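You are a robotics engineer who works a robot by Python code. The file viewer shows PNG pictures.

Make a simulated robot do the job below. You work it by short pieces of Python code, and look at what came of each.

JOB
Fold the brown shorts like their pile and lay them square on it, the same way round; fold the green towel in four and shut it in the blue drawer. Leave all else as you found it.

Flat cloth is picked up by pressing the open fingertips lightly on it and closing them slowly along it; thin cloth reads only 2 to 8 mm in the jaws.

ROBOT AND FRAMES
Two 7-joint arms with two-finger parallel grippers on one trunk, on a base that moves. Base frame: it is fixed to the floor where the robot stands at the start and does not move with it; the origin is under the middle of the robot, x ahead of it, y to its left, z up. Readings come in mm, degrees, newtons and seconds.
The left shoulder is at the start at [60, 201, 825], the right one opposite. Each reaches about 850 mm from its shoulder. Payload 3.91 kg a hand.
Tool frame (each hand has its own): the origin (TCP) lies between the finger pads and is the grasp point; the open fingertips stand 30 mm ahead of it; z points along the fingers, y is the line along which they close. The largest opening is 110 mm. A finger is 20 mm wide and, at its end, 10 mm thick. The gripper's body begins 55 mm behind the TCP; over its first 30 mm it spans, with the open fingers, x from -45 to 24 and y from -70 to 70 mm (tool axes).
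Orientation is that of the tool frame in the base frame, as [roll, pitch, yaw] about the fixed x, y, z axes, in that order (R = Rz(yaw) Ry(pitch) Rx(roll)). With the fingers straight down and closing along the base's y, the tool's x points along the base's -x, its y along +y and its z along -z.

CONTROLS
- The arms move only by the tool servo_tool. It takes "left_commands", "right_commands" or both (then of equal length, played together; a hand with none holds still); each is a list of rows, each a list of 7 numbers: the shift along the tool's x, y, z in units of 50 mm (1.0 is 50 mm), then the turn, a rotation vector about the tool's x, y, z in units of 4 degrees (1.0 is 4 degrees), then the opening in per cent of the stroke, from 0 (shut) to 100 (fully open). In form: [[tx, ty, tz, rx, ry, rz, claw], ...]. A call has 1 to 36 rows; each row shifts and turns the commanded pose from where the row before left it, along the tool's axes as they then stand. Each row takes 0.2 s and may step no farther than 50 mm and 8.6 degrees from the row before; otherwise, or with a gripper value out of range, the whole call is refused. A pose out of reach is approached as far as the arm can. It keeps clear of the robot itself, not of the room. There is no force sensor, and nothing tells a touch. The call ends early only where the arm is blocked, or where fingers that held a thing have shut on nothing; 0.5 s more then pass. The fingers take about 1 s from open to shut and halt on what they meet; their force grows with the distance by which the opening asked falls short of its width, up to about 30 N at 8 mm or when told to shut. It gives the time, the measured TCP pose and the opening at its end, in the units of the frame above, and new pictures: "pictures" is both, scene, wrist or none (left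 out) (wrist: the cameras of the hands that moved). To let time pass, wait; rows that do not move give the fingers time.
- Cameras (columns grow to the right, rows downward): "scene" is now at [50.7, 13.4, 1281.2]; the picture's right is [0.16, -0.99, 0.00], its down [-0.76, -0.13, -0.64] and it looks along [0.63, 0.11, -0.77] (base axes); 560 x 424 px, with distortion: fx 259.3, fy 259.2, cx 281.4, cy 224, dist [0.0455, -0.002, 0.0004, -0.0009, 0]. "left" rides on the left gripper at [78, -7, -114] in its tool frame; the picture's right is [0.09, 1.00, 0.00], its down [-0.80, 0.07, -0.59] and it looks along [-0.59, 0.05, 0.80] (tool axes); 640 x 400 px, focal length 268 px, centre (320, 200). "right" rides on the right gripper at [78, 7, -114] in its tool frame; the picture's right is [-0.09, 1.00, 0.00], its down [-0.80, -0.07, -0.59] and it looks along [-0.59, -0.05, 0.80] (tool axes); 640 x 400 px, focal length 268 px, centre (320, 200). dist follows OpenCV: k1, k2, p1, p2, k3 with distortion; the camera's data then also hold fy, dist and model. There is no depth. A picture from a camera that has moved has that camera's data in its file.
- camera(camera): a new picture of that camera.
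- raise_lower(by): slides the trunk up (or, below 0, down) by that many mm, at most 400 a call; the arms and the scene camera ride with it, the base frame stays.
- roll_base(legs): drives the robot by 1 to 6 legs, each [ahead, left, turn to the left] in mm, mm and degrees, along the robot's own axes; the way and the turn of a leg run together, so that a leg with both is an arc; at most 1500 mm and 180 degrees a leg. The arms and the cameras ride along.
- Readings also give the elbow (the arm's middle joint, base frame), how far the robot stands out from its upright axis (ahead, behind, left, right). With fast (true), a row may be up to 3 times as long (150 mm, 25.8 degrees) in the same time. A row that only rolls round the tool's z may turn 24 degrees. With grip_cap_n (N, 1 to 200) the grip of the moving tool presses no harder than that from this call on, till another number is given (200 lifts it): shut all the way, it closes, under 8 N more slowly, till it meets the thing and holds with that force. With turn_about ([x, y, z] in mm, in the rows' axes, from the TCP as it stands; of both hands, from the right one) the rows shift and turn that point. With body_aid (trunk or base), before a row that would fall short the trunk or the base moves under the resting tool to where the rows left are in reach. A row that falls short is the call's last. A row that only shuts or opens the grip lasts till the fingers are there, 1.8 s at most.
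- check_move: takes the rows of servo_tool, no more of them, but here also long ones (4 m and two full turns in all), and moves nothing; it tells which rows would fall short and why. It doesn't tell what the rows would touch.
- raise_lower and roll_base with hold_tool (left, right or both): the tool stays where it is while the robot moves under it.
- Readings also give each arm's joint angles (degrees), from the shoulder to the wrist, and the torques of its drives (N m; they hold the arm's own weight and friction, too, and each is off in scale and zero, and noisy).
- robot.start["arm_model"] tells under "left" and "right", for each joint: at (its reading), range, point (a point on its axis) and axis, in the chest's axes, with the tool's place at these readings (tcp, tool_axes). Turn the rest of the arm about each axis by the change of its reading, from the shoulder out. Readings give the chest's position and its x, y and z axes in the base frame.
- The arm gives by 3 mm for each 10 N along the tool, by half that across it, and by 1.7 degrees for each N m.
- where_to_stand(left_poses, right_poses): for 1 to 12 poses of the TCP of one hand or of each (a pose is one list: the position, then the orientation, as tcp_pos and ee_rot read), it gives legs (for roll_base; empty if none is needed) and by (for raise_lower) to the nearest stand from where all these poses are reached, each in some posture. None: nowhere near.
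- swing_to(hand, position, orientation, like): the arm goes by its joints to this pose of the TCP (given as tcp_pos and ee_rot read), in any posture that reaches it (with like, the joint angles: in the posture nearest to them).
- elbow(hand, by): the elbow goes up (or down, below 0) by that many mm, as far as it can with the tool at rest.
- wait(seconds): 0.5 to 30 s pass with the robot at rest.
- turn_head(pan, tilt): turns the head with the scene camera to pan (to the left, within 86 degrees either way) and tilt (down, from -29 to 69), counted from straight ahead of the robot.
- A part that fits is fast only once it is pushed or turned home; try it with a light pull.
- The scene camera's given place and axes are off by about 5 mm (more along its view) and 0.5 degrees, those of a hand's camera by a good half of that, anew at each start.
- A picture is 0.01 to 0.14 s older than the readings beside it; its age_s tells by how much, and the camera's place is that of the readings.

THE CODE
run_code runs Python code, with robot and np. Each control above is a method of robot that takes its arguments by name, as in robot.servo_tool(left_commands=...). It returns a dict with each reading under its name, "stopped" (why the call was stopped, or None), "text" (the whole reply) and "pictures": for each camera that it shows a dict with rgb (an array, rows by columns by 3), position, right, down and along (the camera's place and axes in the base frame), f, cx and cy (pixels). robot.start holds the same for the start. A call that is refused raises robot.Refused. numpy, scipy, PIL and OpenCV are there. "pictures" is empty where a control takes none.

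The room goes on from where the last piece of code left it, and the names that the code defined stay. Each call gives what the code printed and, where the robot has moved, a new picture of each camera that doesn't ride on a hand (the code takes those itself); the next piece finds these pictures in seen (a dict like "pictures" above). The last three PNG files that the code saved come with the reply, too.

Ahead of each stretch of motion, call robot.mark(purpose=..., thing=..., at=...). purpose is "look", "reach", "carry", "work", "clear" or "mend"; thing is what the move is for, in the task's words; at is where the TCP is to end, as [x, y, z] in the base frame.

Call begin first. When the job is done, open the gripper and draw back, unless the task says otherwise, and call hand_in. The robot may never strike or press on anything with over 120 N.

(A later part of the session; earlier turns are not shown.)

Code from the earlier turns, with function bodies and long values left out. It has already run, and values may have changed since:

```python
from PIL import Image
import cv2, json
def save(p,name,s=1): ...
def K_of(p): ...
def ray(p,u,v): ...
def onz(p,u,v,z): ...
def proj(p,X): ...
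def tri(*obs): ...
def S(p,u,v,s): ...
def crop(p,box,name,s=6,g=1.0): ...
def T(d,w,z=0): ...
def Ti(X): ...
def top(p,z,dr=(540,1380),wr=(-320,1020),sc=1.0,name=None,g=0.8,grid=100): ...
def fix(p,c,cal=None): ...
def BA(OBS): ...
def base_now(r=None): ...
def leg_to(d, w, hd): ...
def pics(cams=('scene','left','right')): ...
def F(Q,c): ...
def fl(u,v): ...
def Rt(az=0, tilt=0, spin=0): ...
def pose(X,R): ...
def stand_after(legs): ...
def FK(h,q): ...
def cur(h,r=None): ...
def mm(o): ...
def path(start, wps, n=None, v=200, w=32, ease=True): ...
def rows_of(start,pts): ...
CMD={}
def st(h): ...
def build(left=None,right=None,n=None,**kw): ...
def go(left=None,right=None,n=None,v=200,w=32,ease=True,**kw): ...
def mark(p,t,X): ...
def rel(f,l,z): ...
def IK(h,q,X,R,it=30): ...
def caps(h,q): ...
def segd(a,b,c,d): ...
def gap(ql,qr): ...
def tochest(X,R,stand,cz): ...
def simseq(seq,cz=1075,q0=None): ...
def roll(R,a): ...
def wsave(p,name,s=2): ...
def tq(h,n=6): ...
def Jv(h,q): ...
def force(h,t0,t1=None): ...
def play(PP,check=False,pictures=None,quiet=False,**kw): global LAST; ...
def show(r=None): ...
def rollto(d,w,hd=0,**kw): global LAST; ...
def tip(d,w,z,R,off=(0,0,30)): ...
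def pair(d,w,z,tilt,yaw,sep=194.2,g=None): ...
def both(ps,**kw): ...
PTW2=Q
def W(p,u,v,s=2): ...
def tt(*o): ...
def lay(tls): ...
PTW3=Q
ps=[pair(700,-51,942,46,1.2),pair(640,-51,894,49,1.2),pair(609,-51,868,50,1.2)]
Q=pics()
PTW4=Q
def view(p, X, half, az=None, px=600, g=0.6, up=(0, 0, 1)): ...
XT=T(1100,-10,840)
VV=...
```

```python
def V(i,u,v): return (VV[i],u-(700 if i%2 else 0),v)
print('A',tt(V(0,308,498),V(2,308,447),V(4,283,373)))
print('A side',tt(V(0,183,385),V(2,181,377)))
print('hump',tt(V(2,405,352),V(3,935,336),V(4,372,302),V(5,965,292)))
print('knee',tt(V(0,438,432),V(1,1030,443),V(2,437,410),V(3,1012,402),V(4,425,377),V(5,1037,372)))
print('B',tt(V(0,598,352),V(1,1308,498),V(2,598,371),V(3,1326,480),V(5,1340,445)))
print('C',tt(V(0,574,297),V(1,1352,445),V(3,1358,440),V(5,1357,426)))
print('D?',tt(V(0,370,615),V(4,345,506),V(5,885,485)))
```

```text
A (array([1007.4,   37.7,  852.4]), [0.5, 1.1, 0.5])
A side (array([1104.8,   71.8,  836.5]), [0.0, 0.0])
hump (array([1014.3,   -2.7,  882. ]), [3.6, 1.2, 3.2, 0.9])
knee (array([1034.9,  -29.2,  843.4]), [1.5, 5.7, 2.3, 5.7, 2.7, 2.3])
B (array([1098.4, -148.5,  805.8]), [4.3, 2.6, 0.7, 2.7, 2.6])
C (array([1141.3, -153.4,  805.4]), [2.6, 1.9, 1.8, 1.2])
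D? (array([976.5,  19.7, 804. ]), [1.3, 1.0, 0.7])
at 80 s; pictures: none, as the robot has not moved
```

```python
mark("reach","green towel",T(1100,-150,900))
Lw=[(T(575,40,1000),Rt(0,15,-90),None),(T(640,20,1040),Rt(0,8,-90),mm(40))]
Rw=[(T(575,-190,1000),Rt(0,15,95),None),(T(640,-230,1040),Rt(0,8,100),mm(36))]
go(left=Lw,right=Rw,check=True)
go(left=Lw,right=Rw)
Q=pics();wsave(Q['right'],'right.png');wsave(Q['left'],'left.png')
top(F(Q,'scene'),836,dr=(520,960),wr=(-300,200),sc=2,grid=50,name='a.png');
```

```text
every row is in reach
left err [-0.7 -0.9  1.1] 0.2
right err [-0.8  0.4  0.6] 0.3
t 82.9 stopped None base [132.9, -61.2, 0.0] chest z 1073.6
  left [ 639.3   19.1 1041.1] [172.2, 0.0, 100.3] w 40.5 q [6.3, 40.2, 43.7, 88.1, -50.7, 73.3, -39.5] elb [ 408.  250. 1308.]
  right [ 639.2 -229.6 1040.6] [-171.9, -1.3, -70.0] w 34.5 q [12.8, 31.2, 35.6, 91.9, -43.2, 66.9, -63.5] elb [ 360. -400. 1332.]
at 83 s; pictures: scene, right.png, left.png, a.png
```

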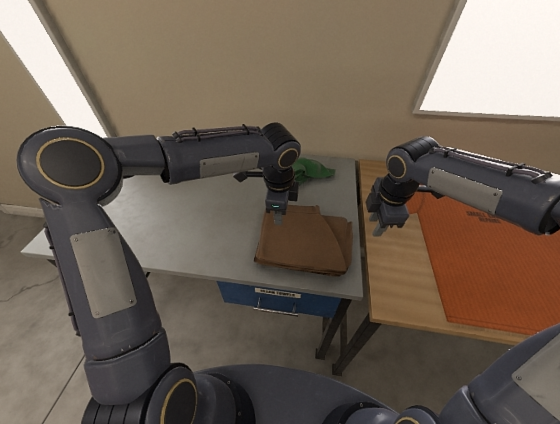

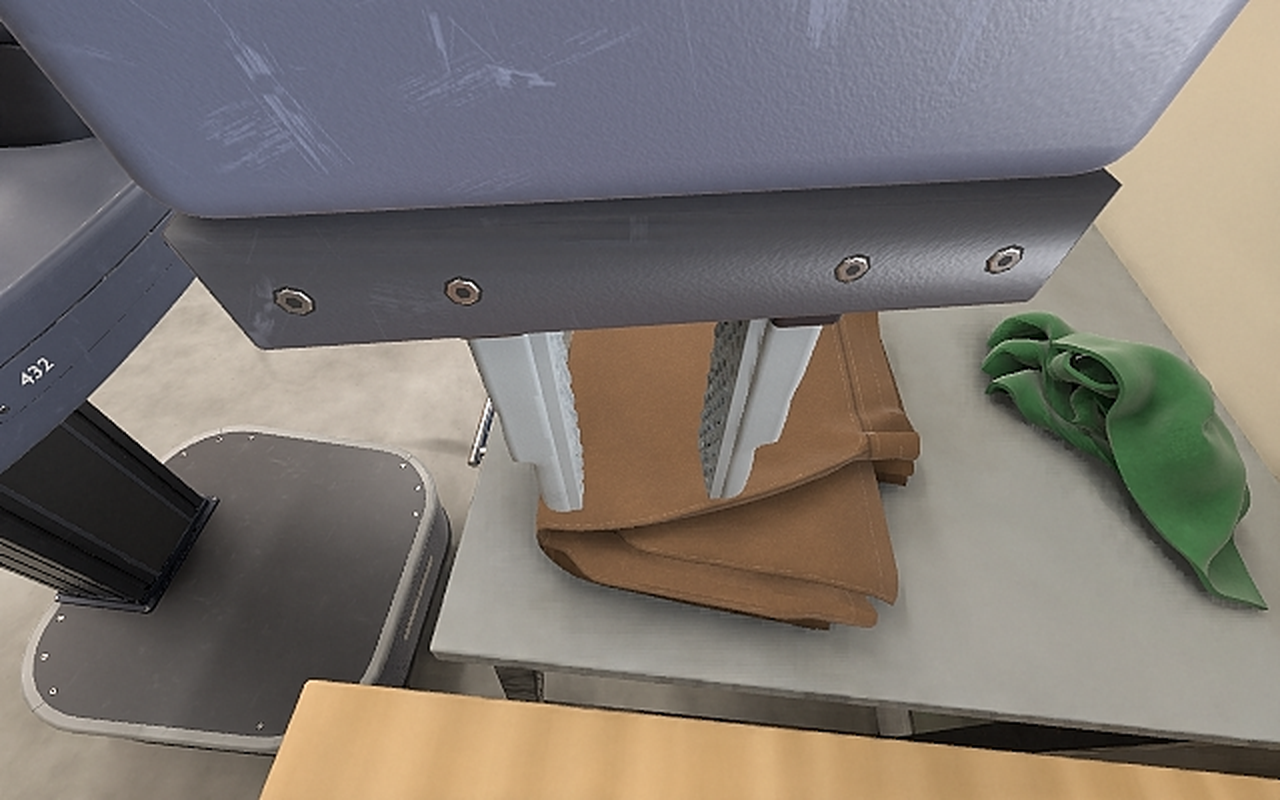

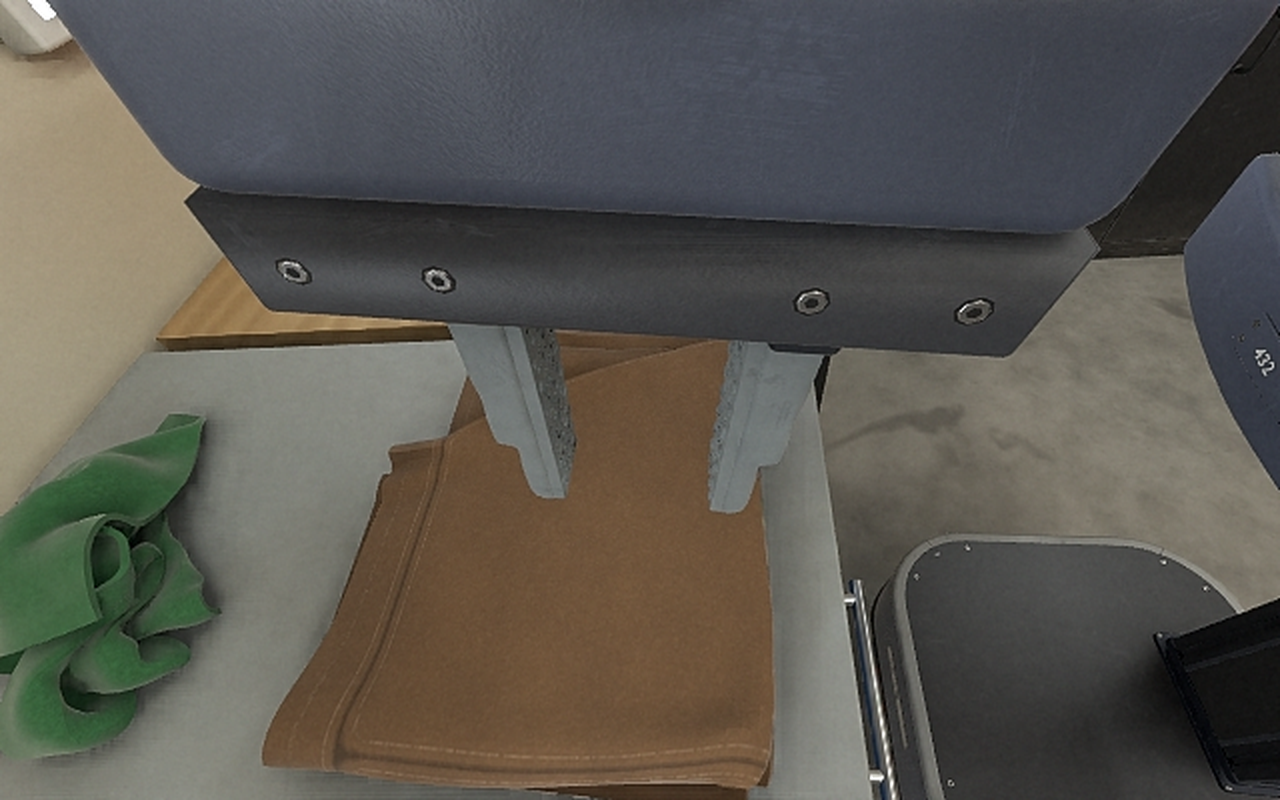

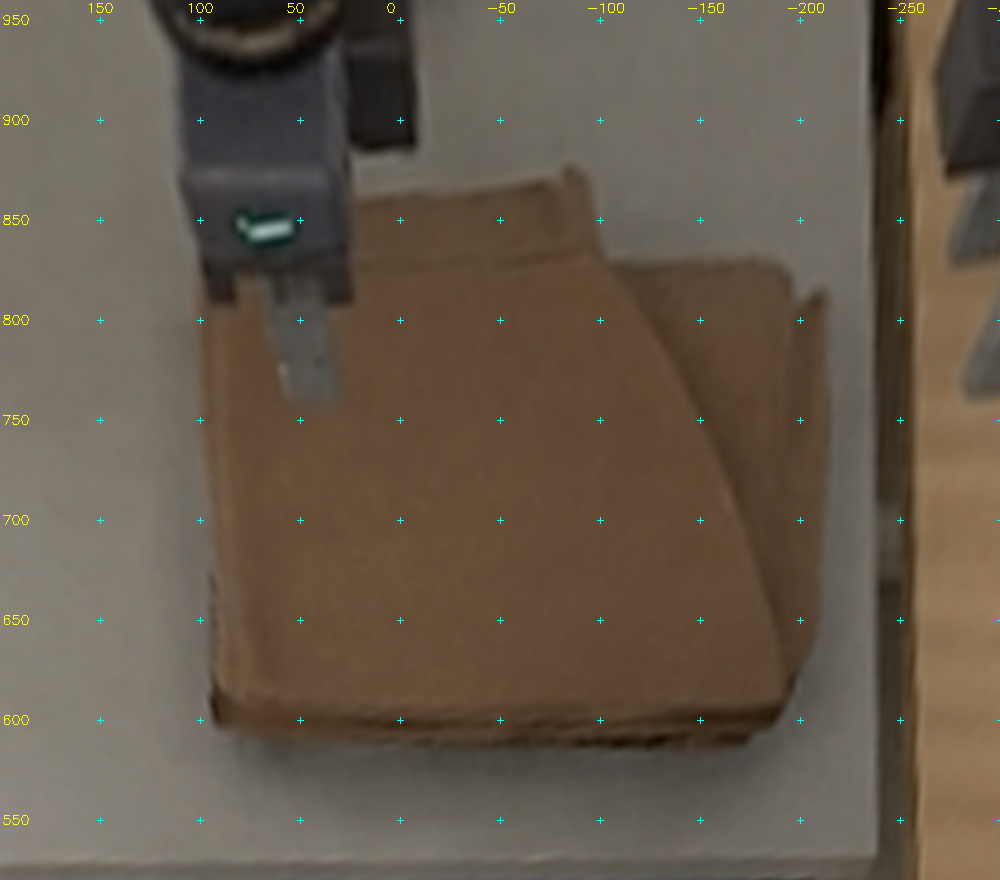

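```python
PTW5=Q
lq,rq,sq=F(Q,'left'),F(Q,'right'),F(Q,'scene')
B0=np.array([132.9,-61.2,0])
def tb(*o):
    X,e=tri(*o);return np.round(Ti(X)-B0,1),e
print('432',tb(W(rq,37,372),W(lq,1264,362)))
print('col right front foot',tb(W(rq,150,612),W(lq,1157,634)))
print('col left front foot',tb(W(rq,218,499),W(lq,1225,790)))
zb=tri(W(rq,150,612),W(lq,1157,634))[0][2]
print('base',[np.round(Ti(onz(*W(rq,u,v),zb))-B0).tolist() for u,v in [(436,500),(420,450),(340,437),(230,427),(380,680),(270,752),(60,725),(22,680)]])
print('base L',[np.round(Ti(onz(*W(lq,u,v),zb))-B0).tolist() for u,v in [(893,610),(925,790),(935,540),(1100,537)]])
for x in (170,180,190): 
    out=[]
    for u,v in [(190,280),(90,397),(0,473)]:
        o,r=ray(*W(rq,u,v));o=Ti(o)-B0;r=Ti(r);out.append(np.round(o+r*(x-o[0])/r[0]).tolist())
    print('shell bottom',out)
print('shorts corners',tt(W(rq,919,432),W(lq,392,446)),tt(W(rq,541,533),S(sq,(proj(sq,T(606,-191,836))[0][0]+.5),(proj(sq,T(606,-191,836))[0][1]+.5),1)))
XT=T(1080,-40,830)
VV=[view(F(q,c),XT,150,px=700) for q,c in [(PTW5,'left'),(PTW5,'right')]]
Image.fromarray(np.hstack([VV[0]['rgb'],VV[1]['rgb']])).save('a.png')
```

```text
432 (array([175.2, -78.2, 866.6]), [0.7, 0.7])
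col right front foot (array([-106.1,  -89.7,  253.9]), [3.9, 3.9])
col left front foot (array([-104.6,   89. ,  253.6]), [2.4, 2.4])
base [[237.0, 138.0, 254.0], [180.0, 229.0, 254.0], [36.0, 233.0, 254.0], [-151.0, 221.0, 254.0], [243.0, -142.0, 254.0], [137.0, -238.0, 254.0], [-126.0, -232.0, 254.0], [-204.0, -189.0, 254.0]]
base L [[238.0, -105.0, 254.0], [239.0, 119.0, 254.0], [152.0, -220.0, 254.0], [-93.0, -234.0, 254.0]]
shell bottom [[170.0, 45.0, 825.0], [170.0, -67.0, 825.0], [170.0, -128.0, 836.0]]
shell bottom [[180.0, 36.0, 835.0], [180.0, -72.0, 835.0], [180.0, -132.0, 846.0]]
shell bottom [[190.0, 27.0, 845.0], [190.0, -78.0, 845.0], [190.0, -135.0, 855.0]]
shorts corners (array([850.6, -83.2, 862. ]), [1.4, 1.4]) (array([ 602.5, -188.4,  843.9]), [3.7, 3.7])
at 83 s; pictures: a.png
```

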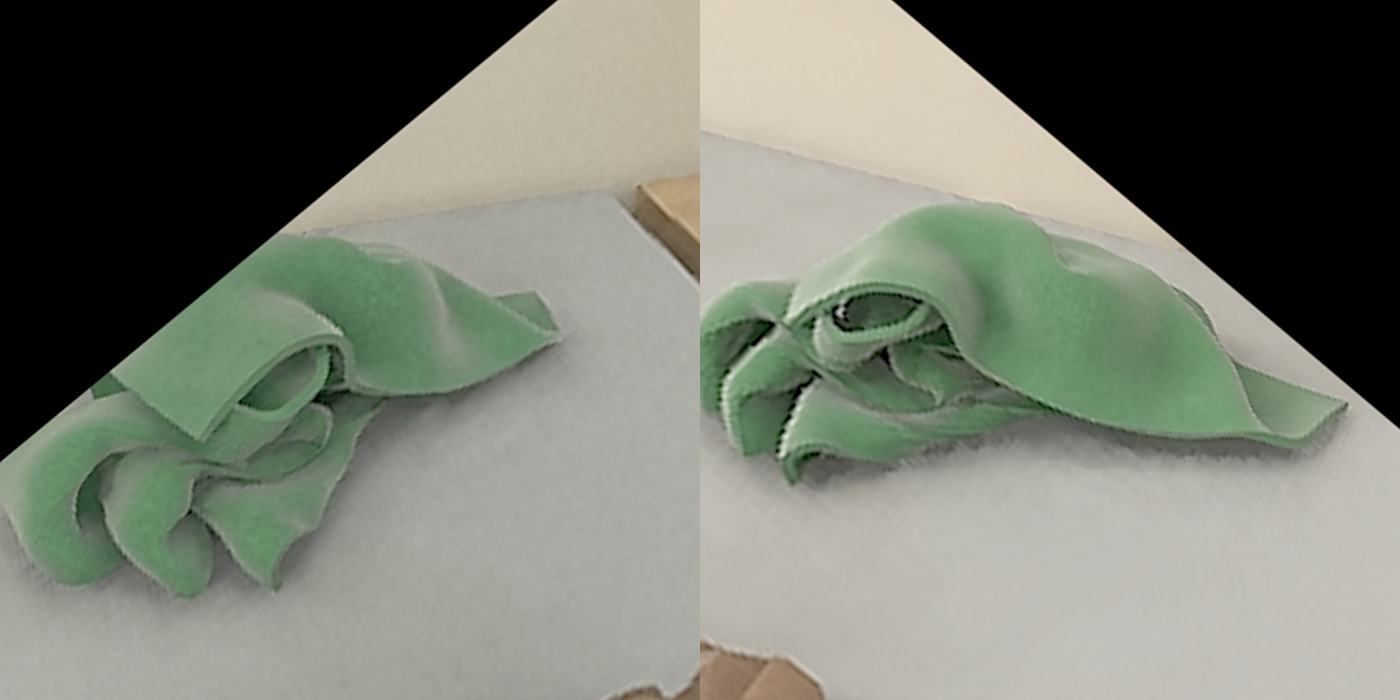

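```python
rollto(338,75,0)
RC=Rt(0,38,180)
Lw=[(T(925,70,960),Rt(0,45,-90),mm(40))]
Rw=[(T(980,-125,980),Rt(0,25,150),None),(T(1090,-135,895),RC,mm(36))]
go(left=Lw,right=Rw,check=True,w=38)
go(left=Lw,right=Rw,w=38)
Q=pics();PTW6=Q
save(Q['right'],'right.png',2);wsave(Q['left'],'left.png')
VV=[view(F(Q,'left'),T(1020,25,855),90,px=700),view(F(Q,'right'),T(1120,-135,808),70,px=700,up=T(1,0,0))]
Image.fromarray(np.hstack([VV[0]['rgb'],VV[1]['rgb']])).save('a.png')
```

```text
t 85.1 stopped None base [332.3, 69.3, -0.2] chest z 1073.6
  left [ 844.6  154.1 1040.7] [172.2, 0.0, 100.2] w 40.5 q [6.3, 40.2, 43.7, 88.1, -50.7, 73.2, -39.6] elb [ 613.  385. 1308.]
  right [ 844.8  -94.8 1040.1] [-172.2, -1.4, -70.1] w 34.5 q [12.6, 31.5, 35.5, 91.5, -43.2, 67.3, -63.6] elb [ 566. -263. 1331.]
every row is in reach
left err [-0.2 -0.  -0.4] 0.0
right err [-0.2 -0.7 -0.1] 0.2
t 88.8 stopped None base [332.5, 69.4, -0.2] chest z 1072.8
  left [924.8  70.  959.6] [135.0, 0.0, 100.3] w 40.5 q [-10.9, 52.3, 24.0, 96.5, -104.6, 47.7, 10.9] elb [ 659.  297. 1285.]
  right [1089.8 -135.7  894.9] [179.9, -38.2, 10.3] w 34.5 q [15.4, 66.8, 31.9, 59.0, -79.5, 35.9, -139.8] elb [ 693. -252. 1170.]
at 89 s; pictures: scene, right.png, left.png, a.png
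```

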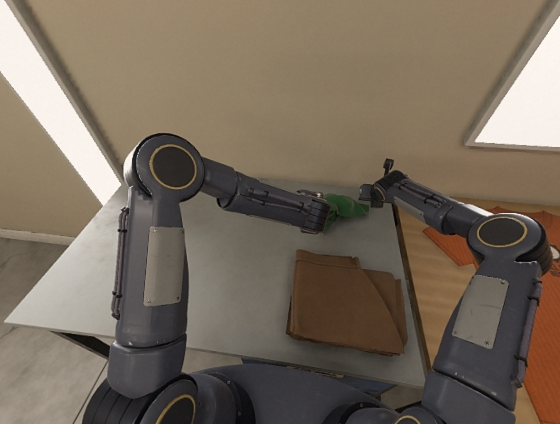

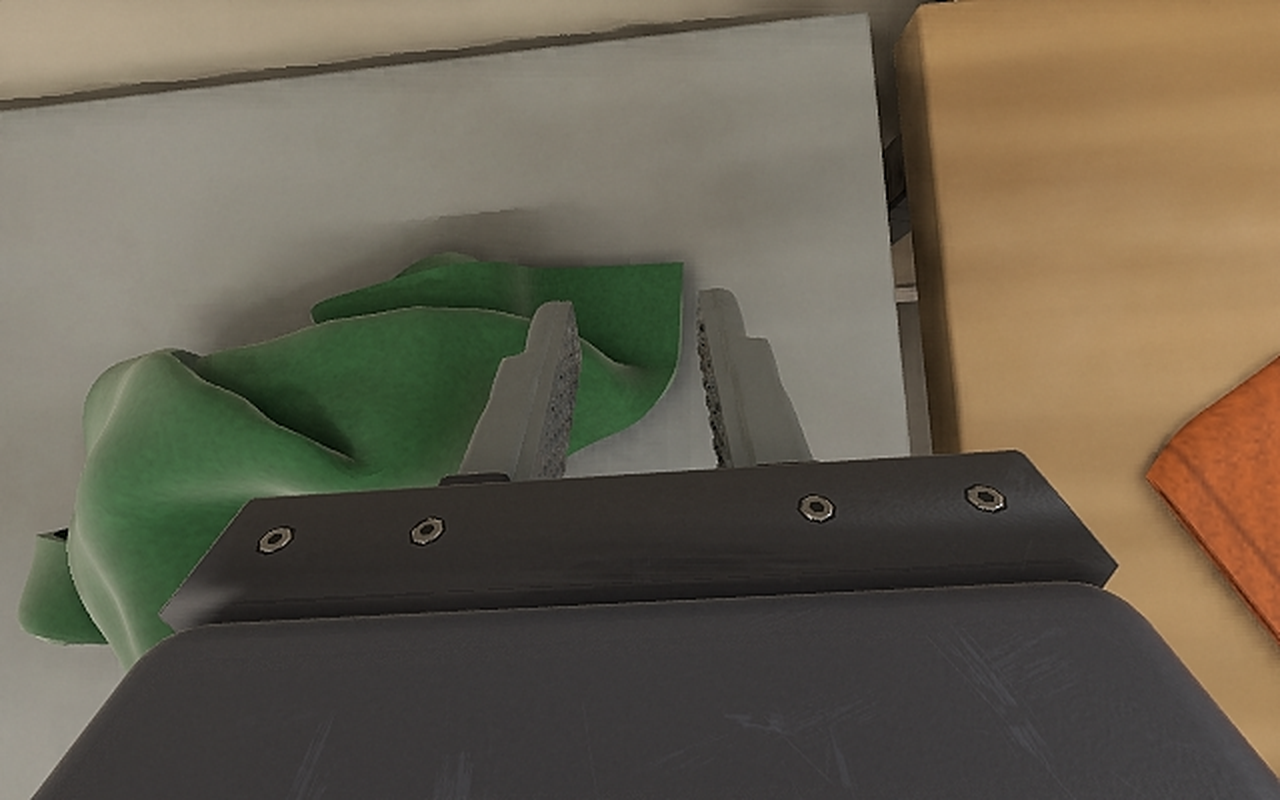

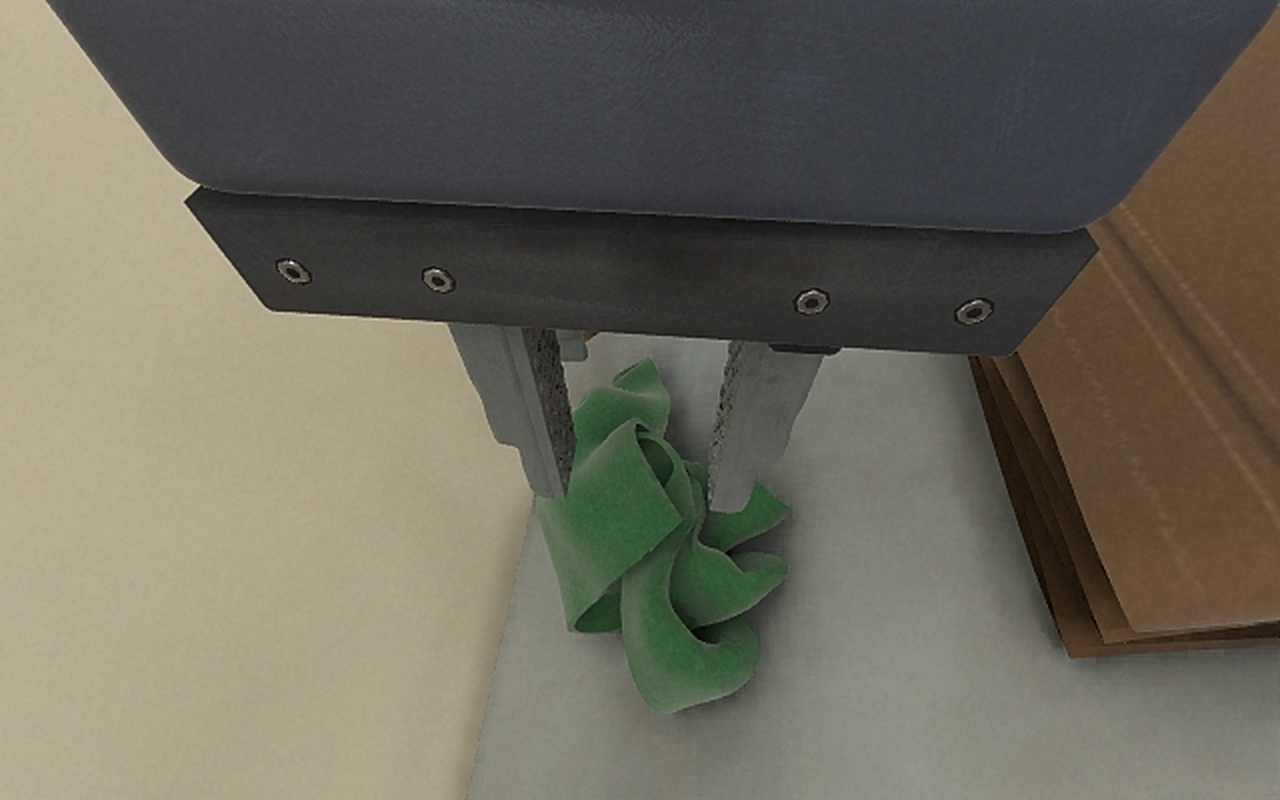

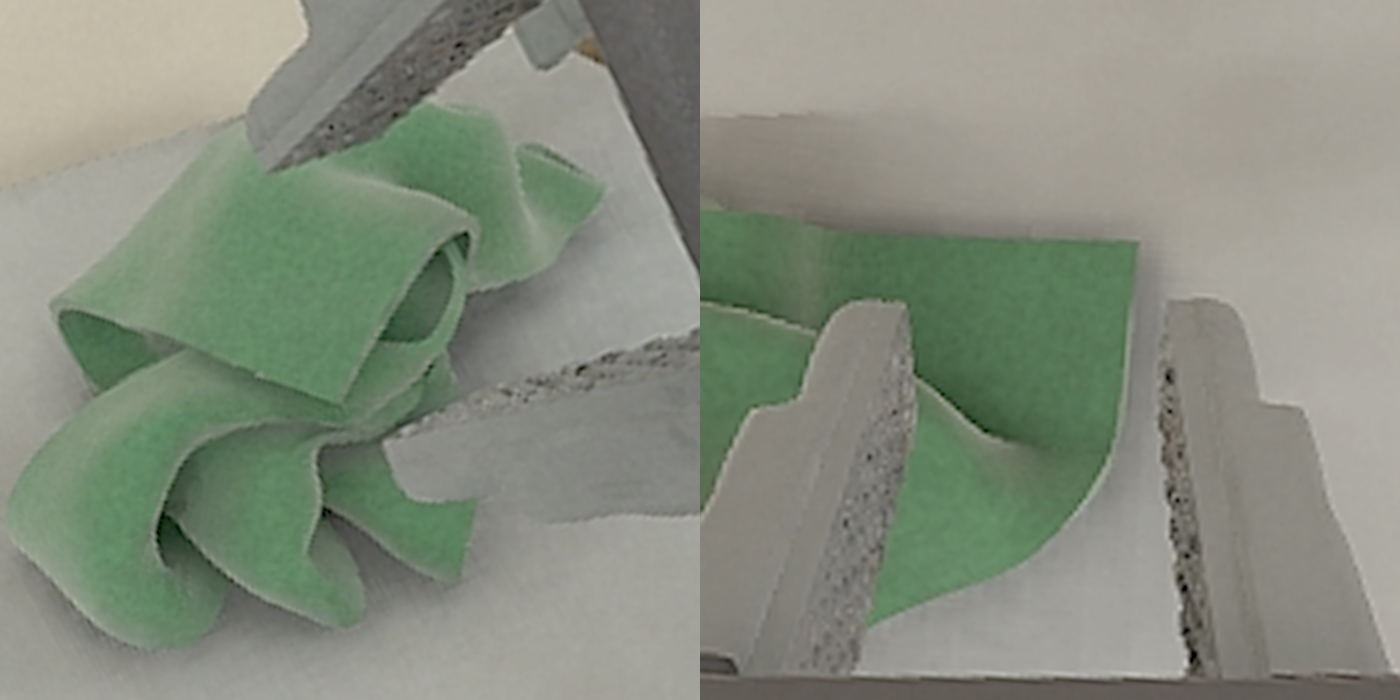

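```python
rq=F(PTW6,'right')
Cc=Ti(onz(*S(rq,683,263,2),805));print(Cc,Ti(onz(*S(rq,680,340,2),805)),Ti(onz(*S(rq,600,265,2),805)),Ti(onz(*S(rq,585,345,2),815)))
dC=Cc[0]-19-10.6; wC=Cc[1]+13
mark("reach","green towel, corner",T(dC,wC,829))
go(right=[(T(dC-3,wC,860),None,mm(42)),(T(dC,wC,829),None,None)],v=70)
Q=pics(['right']);save(Q['right'],'right.png',2)
```

```text
[1142.72486359 -153.17088982  805.        ] [1110.61315419 -149.60240366  805.        ] [1144.84090526 -118.37079936  805.        ] [1110.12851715 -111.25860184  815.        ]
right err [-0.3 -0.2  3.1] 0.3
t 90.6 stopped None base [332.5, 69.4, -0.2] chest z 1073.0
  left [924.2  70.2 960.3] [134.9, 0.0, 100.3] w 40.5 q [-10.9, 52.2, 24.0, 96.5, -104.6, 47.7, 10.9] elb [ 658.  297. 1285.]
  right [1112.8 -140.3  832.1] [-179.8, -38.2, 10.1] w 42.3 q [15.1, 77.1, 31.0, 47.6, -78.3, 32.7, -145.4] elb [ 712. -236. 1115.]
at 91 s; pictures: scene, right.png
```

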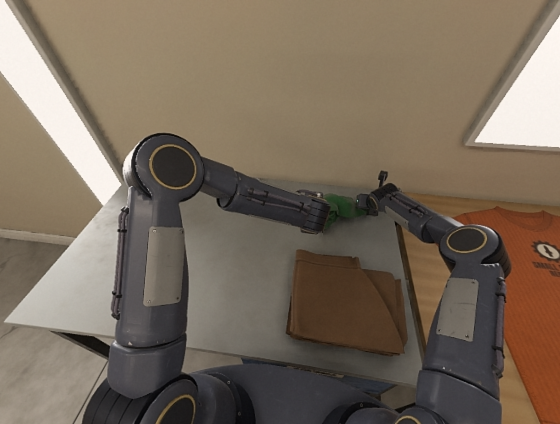

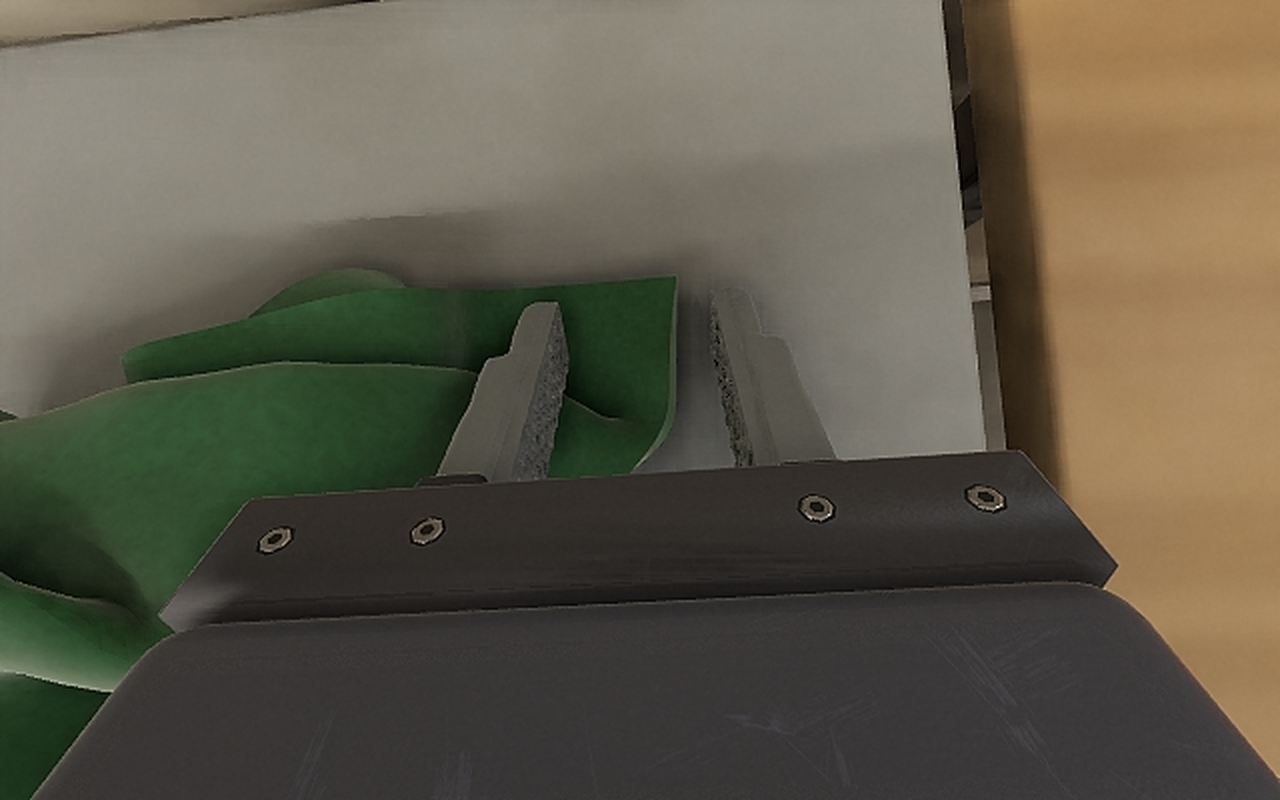

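```python
go(right=[(T(dC,wC+10,829),None,0)],n=8,ease=False,quiet=True)
go(right=[(None,None,0)],n=2)
Q=pics(['right']);save(Q['right'],'a.png',2)
mark("carry","green towel",T(1085,-110,920))
go(right=[(T(dC-3,wC+12,860),None,None),(T(1085,-105,925),None,None)],v=110)
Q=pics();save(Q['right'],'right.png',2);wsave(Q['left'],'left.png')
```

```text
right err [ 0.9 -1.1  3.2] 0.3
right err [ 0.9 -1.   3.2] 0.3
t 93.0 stopped None base [332.5, 69.4, -0.2] chest z 1072.9
  left [924.6  70.2 960. ] [135.0, 0.0, 100.3] w 40.5 q [-10.9, 52.2, 24.0, 96.5, -104.6, 47.7, 10.8] elb [ 658.  297. 1285.]
  right [1114.  -131.2  832.2] [-179.7, -38.1, 9.9] w 6.9 q [14.0, 77.4, 30.5, 47.2, -78.4, 33.0, -144.3] elb [ 714. -229. 1115.]
right err [-0.9  0.2  0.9] 0.3
t 94.6 stopped None base [332.5, 69.4, -0.2] chest z 1073.1
  left [924.8  70.7 960.2] [135.0, 0.0, 100.3] w 40.5 q [-10.8, 52.2, 24.0, 96.5, -104.6, 47.7, 10.8] elb [ 658.  298. 1285.]
  right [1084.1 -104.8  925.9] [-179.7, -38.0, 9.9] w 2.8 q [11.8, 64.2, 32.0, 60.5, -78.5, 39.2, -137.0] elb [ 692. -238. 1190.]
at 95 s; pictures: scene, a.png, right.png, left.png
```

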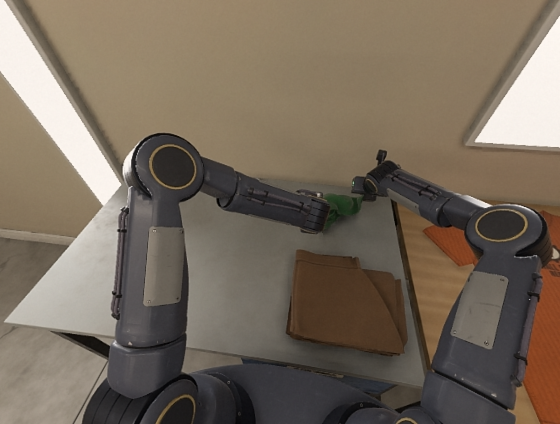

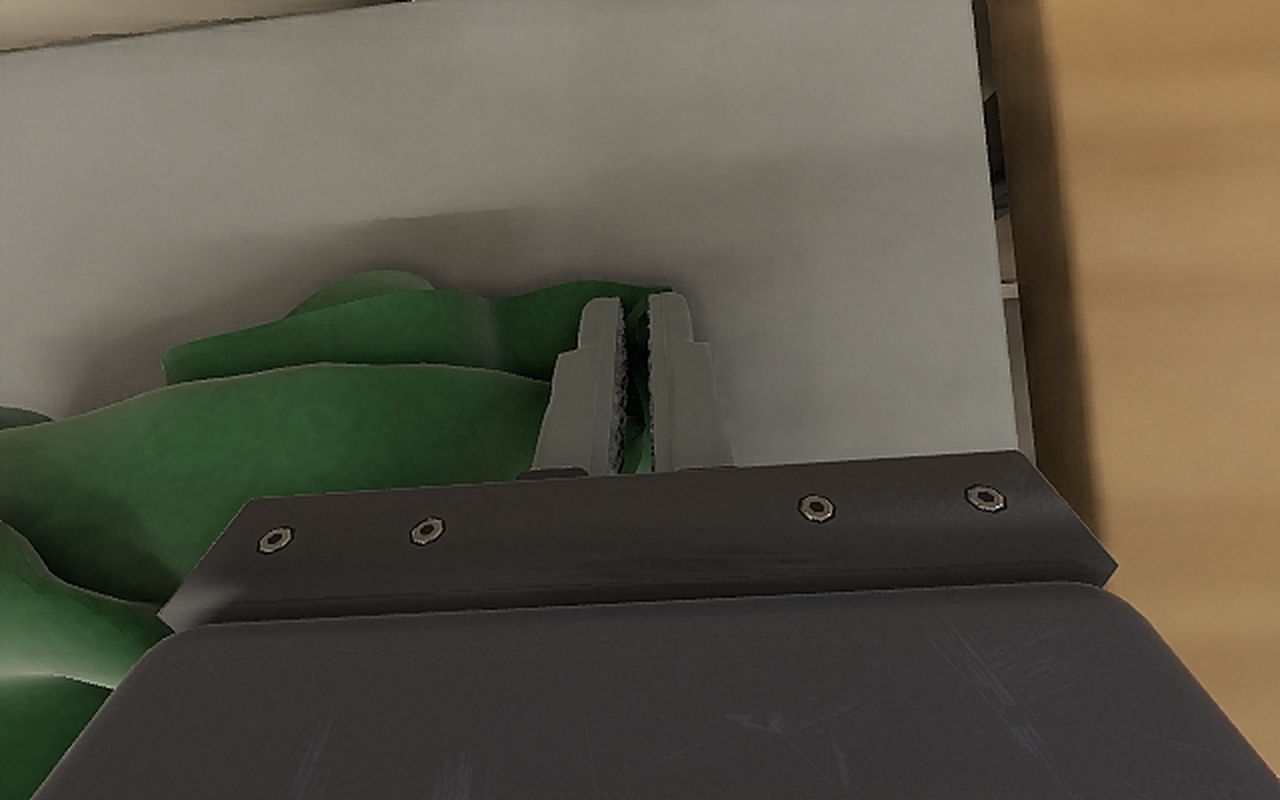

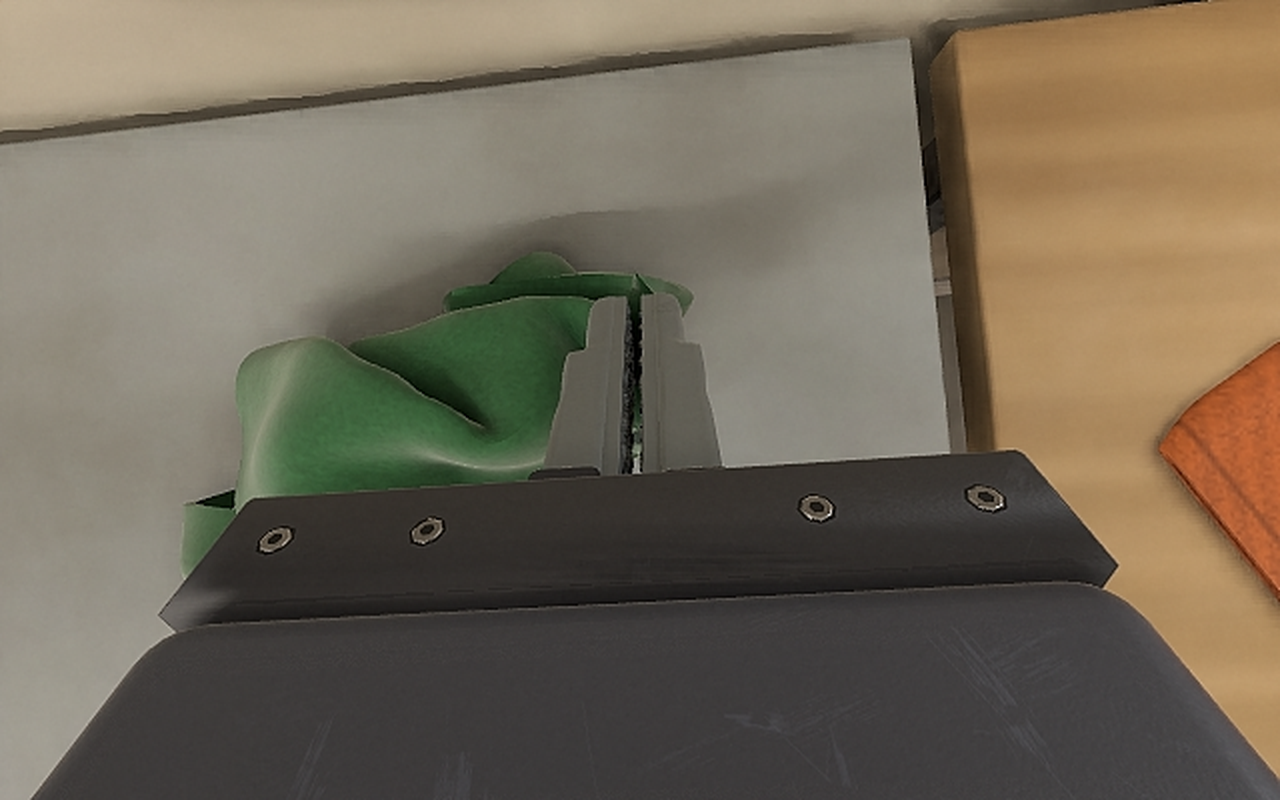

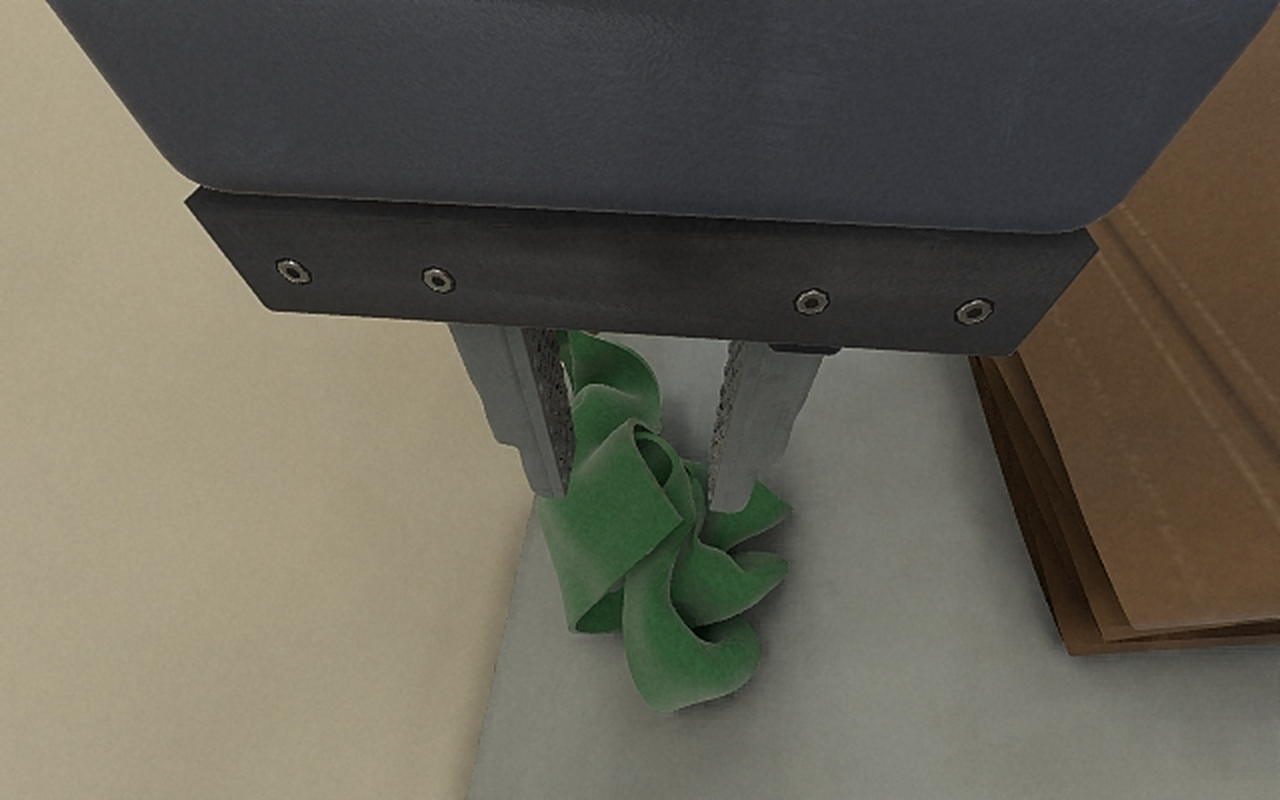

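```python
mark("carry","green towel",T(1030,-20,1240))
Lw=[(T(850,150,1030),Rt(0,50,-90),mm(60))]
Rw=[(T(1065,-60,1060),Rt(0,42,145),None),(T(1030,-20,1240),Rt(0,48,90),None)]
go(left=Lw,right=Rw,check=True,v=150)
go(left=Lw,right=Rw,v=150)
Q=pics();PH1=Q
wsave(Q['right'],'right.png');
VV=[view(F(Q,'left'),T(1050,0,1000),260,px=700),view(F(Q,'scene'),T(1050,0,1000),260,px=700)]
Image.fromarray(np.hstack([VV[0]['rgb'],VV[1]['rgb']])).save('a.png')
```

```text
every row is in reach
left err [-0.2 -0.3 -0.1] 0.2
right err [-0.7  0.5 -0.2] 0.2
t 98.9 stopped None base [332.5, 69.4, -0.2] chest z 1073.6
  left [ 849.8  149.7 1029.9] [129.9, 0.0, 100.1] w 59.3 q [-4.0, 30.0, 27.4, 118.9, -108.1, 45.6, 17.3] elb [ 565.  364. 1353.]
  right [1029.3  -19.5 1239.8] [-132.0, -0.1, -79.9] w 2.5 q [-8.4, 41.6, 32.7, 54.2, -65.6, 60.4, -52.0] elb [ 616. -185. 1323.]
at 99 s; pictures: scene, right.png, a.png
```

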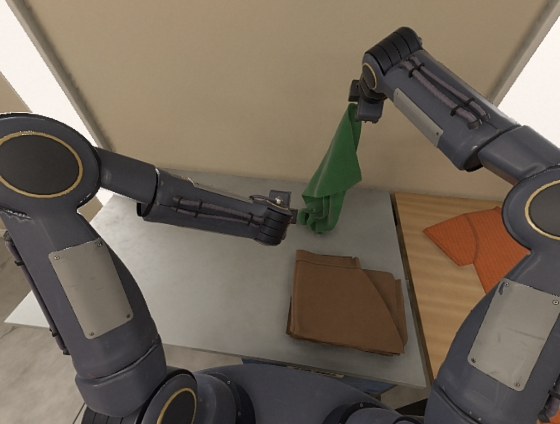

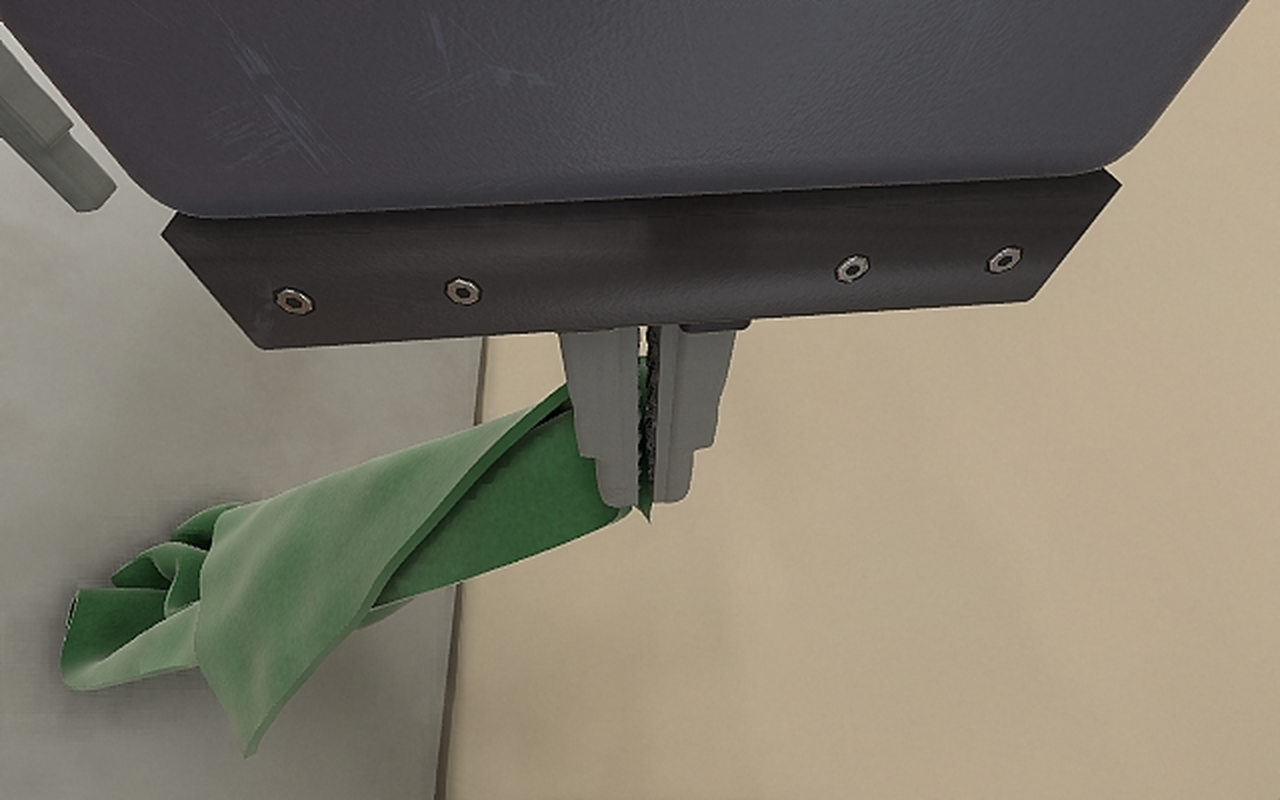

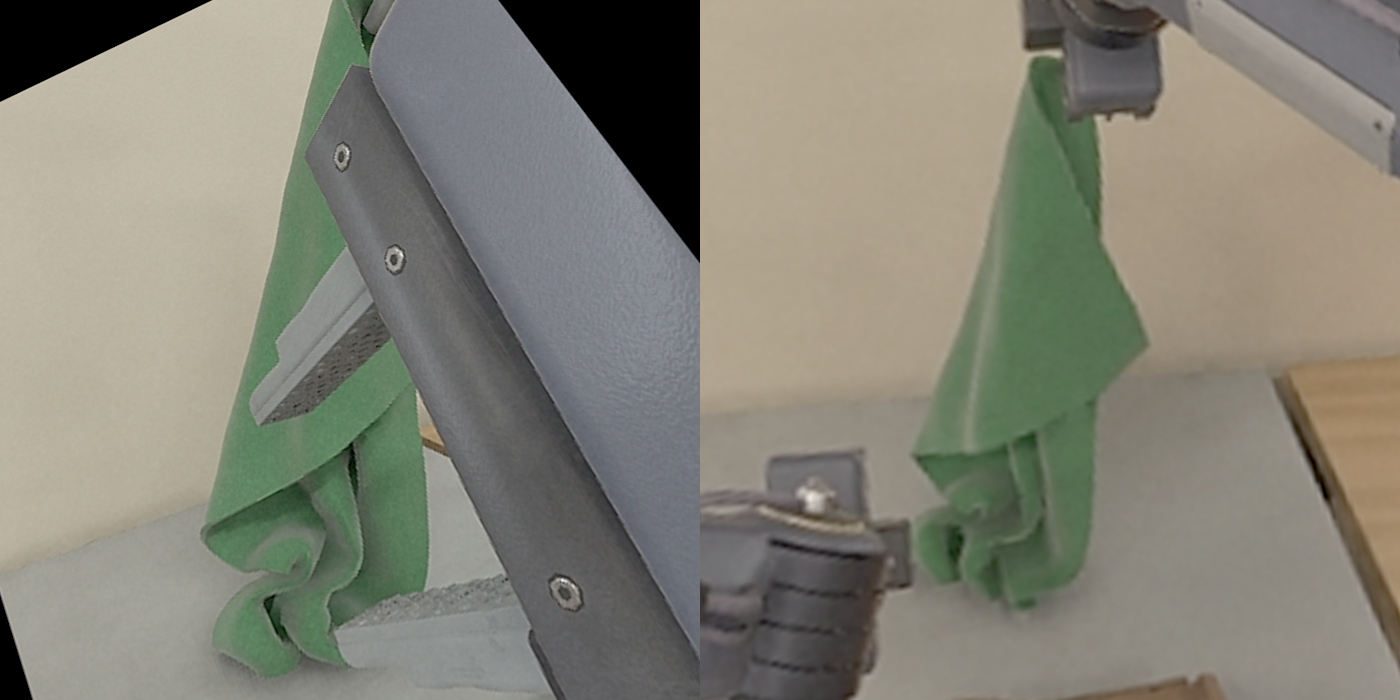

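```python
rq=F(PH1,'right');lq=F(PH1,'left')
print('A',tt(V(1,1147,345),W(rq,250,756)))
print('left knee',tt(V(1,914,456),V(0,203,532)))
print('edge x',tt(V(1,1035,433),V(0,352,440)))
print('C',tt(W(rq,650,522),V(1,1120,75)))
def curve3(pa,ca,pb,cb):
    # intersect rays of polyline ca (view pa) with polyline cb (view pb)
    cb=np.array(cb,float);dense=np.vstack([np.linspace(cb[i],cb[i+1],30) for i in range(len(cb)-1)]);out=[]
    for u,v in ca:
        best=min((tri((pa,u,v),(pb,*q)) for q in dense),key=lambda t:t[1][0]);out.append((np.round(Ti(best[0])).tolist(),best[1][0]))
    return out
print(curve3(VV[1],[(420,365),(398,395),(360,418),(300,442),(270,452)],VV[0],[(415,385),(385,412),(352,440),(300,482),(250,505),(205,528)]))
print(curve3(VV[1],[(430,305),(405,250),(380,195),(350,130)],rq,[W(rq,*p)[1:] for p in [(250,756),(300,690),(365,615),(430,525),(500,450),(570,390)]]))
```

```text
A (array([1032.9,  -68.3, 1011.8]), [1.0, 1.0])
left knee (array([1084. ,  109.1,  872.9]), [0.5, 0.5])
edge x (array([1028.3,   14.5,  938.9]), [0.7, 0.7])
C (array([1039.7,  -40.6, 1225.8]), [4.2, 4.2])
[([1511.0, -148.0, 598.0], 0.1), ([1258.0, -75.0, 771.0], 0.1), ([1093.0, -14.0, 893.0], 0.0), ([1065.0, 39.0, 897.0], 0.0), ([1040.0, 64.0, 912.0], 0.0)]
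[([1030.0, -55.0, 1051.0], 0.2), ([1029.0, -35.0, 1099.0], 0.0), ([1026.0, -17.0, 1146.0], 0.1), ([1030.0, 3.0, 1192.0], 0.1)]
at 99 s; pictures: none, as the robot has not moved
```

```python
mark("carry","green towel",T(860,420,1470))
LAST=robot.raise_lower(by=68);CMD.clear()
rollto(330,490,0)
Q=pics(['scene']);save(Q['scene'],'a.png',2)
Lw=[(T(720,600,1200),Rt(-20,55,-50),mm(60))]
Rw=[(T(960,410,1400),Rt(0,44,55),None),(T(860,430,1470),Rt(0,38,0),None)]
go(left=Lw,right=Rw,check=True,v=120,w=30)
simseq([('x',(330,490,0),Lw[0][:2],Rw[-1][:2])],cz=1143);
```

```text
t 103.1 stopped None base [336.3, 498.1, -0.5] chest z 1141.3
  left [ 849.5  570.1 1097.5] [129.9, 0.0, 99.9] w 59.3 q [-4.0, 30.1, 27.4, 118.8, -108.1, 45.6, 17.3] elb [ 566.  787. 1420.]
  right [1028.8  400.2 1308.3] [-132.0, -0.1, -80.1] w 2.5 q [-7.6, 41.9, 34.7, 54.0, -67.0, 61.1, -51.8] elb [ 616.  236. 1388.]
every row is in reach
x gap 171 err [0, 0] [  4. -11.  28. 135. -59.  13.  20.] [-29.  32.  30.  38. -57.  96.  31.] elb [ -8. 311. 313.] [ 213. -220.  300.]
at 103 s; pictures: scene, a.png
```

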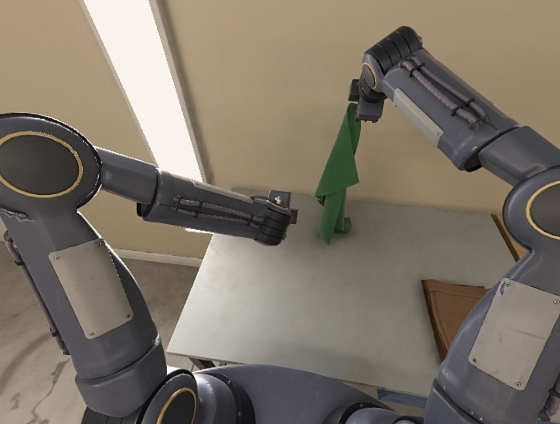

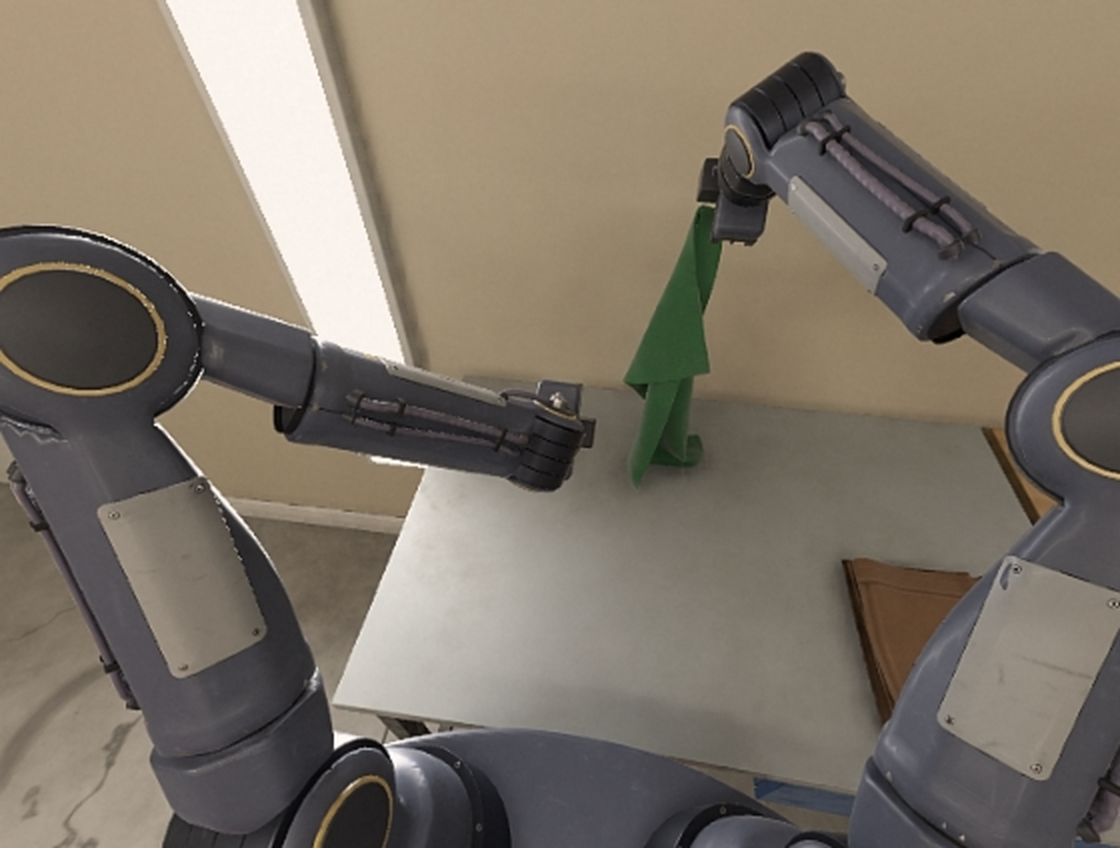

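```python
mark("reach","green towel, second corner",T(770,480,1215))
Lw=[(T(800,530,1160),Rt(-8,60,-50),None),(T(765,485,1215),Rt(-15,70,-15),mm(60))]
Rw=[(T(990,420,1385),Rt(0,46,55),None),(T(930,440,1420),Rt(0,45,0),None)]
simseq([('x',(336,498,0),Lw[i][:2],Rw[i][:2]) for i in range(2)],cz=1141);
go(left=Lw,right=Rw,check=True,v=120,w=28)
go(left=Lw,right=Rw,v=120,w=28)
Q=pics();PH2=Q
wsave(Q['right'],'right.png');wsave(Q['left'],'left.png')
VV=[view(F(Q,'scene'),T(920,440,1130),330,px=900)]
save(VV[0],'a.png')
```

```text
x gap 169 err [0, 0] [  -5.   23.   38.  126. -113.   50.   69.] [-16.  40.  33.  43. -62.  74. -23.] elb [192. 297. 296.] [ 267. -236.  264.]
x gap 158 err [0, 0] [  -6.   21.   48.  128. -117.   55.  114.] [-22.  33.  29.  48. -59.  79.  35.] elb [177. 298. 302.] [ 229. -234.  290.]
every row is in reach
left err [ 0.1  0.9 -0.2] 0.2
right err [-0.6  1.2  0. ] 0.2
t 108.1 stopped None base [336.2, 498.2, -0.5] chest z 1141.4
  left [ 765.1  485.9 1214.8] [179.8, 69.9, 174.9] w 59.3 q [-6.3, 19.3, 47.3, 128.6, -116.5, 54.5, 113.9] elb [ 507.  795. 1445.]
  right [ 929.4  441.2 1420. ] [179.9, 45.2, -169.8] w 2.5 q [-22.4, 33.0, 29.7, 48.3, -58.9, 78.7, 35.7] elb [ 563.  263. 1432.]
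at 108 s; pictures: scene, right.png, left.png, a.png
```

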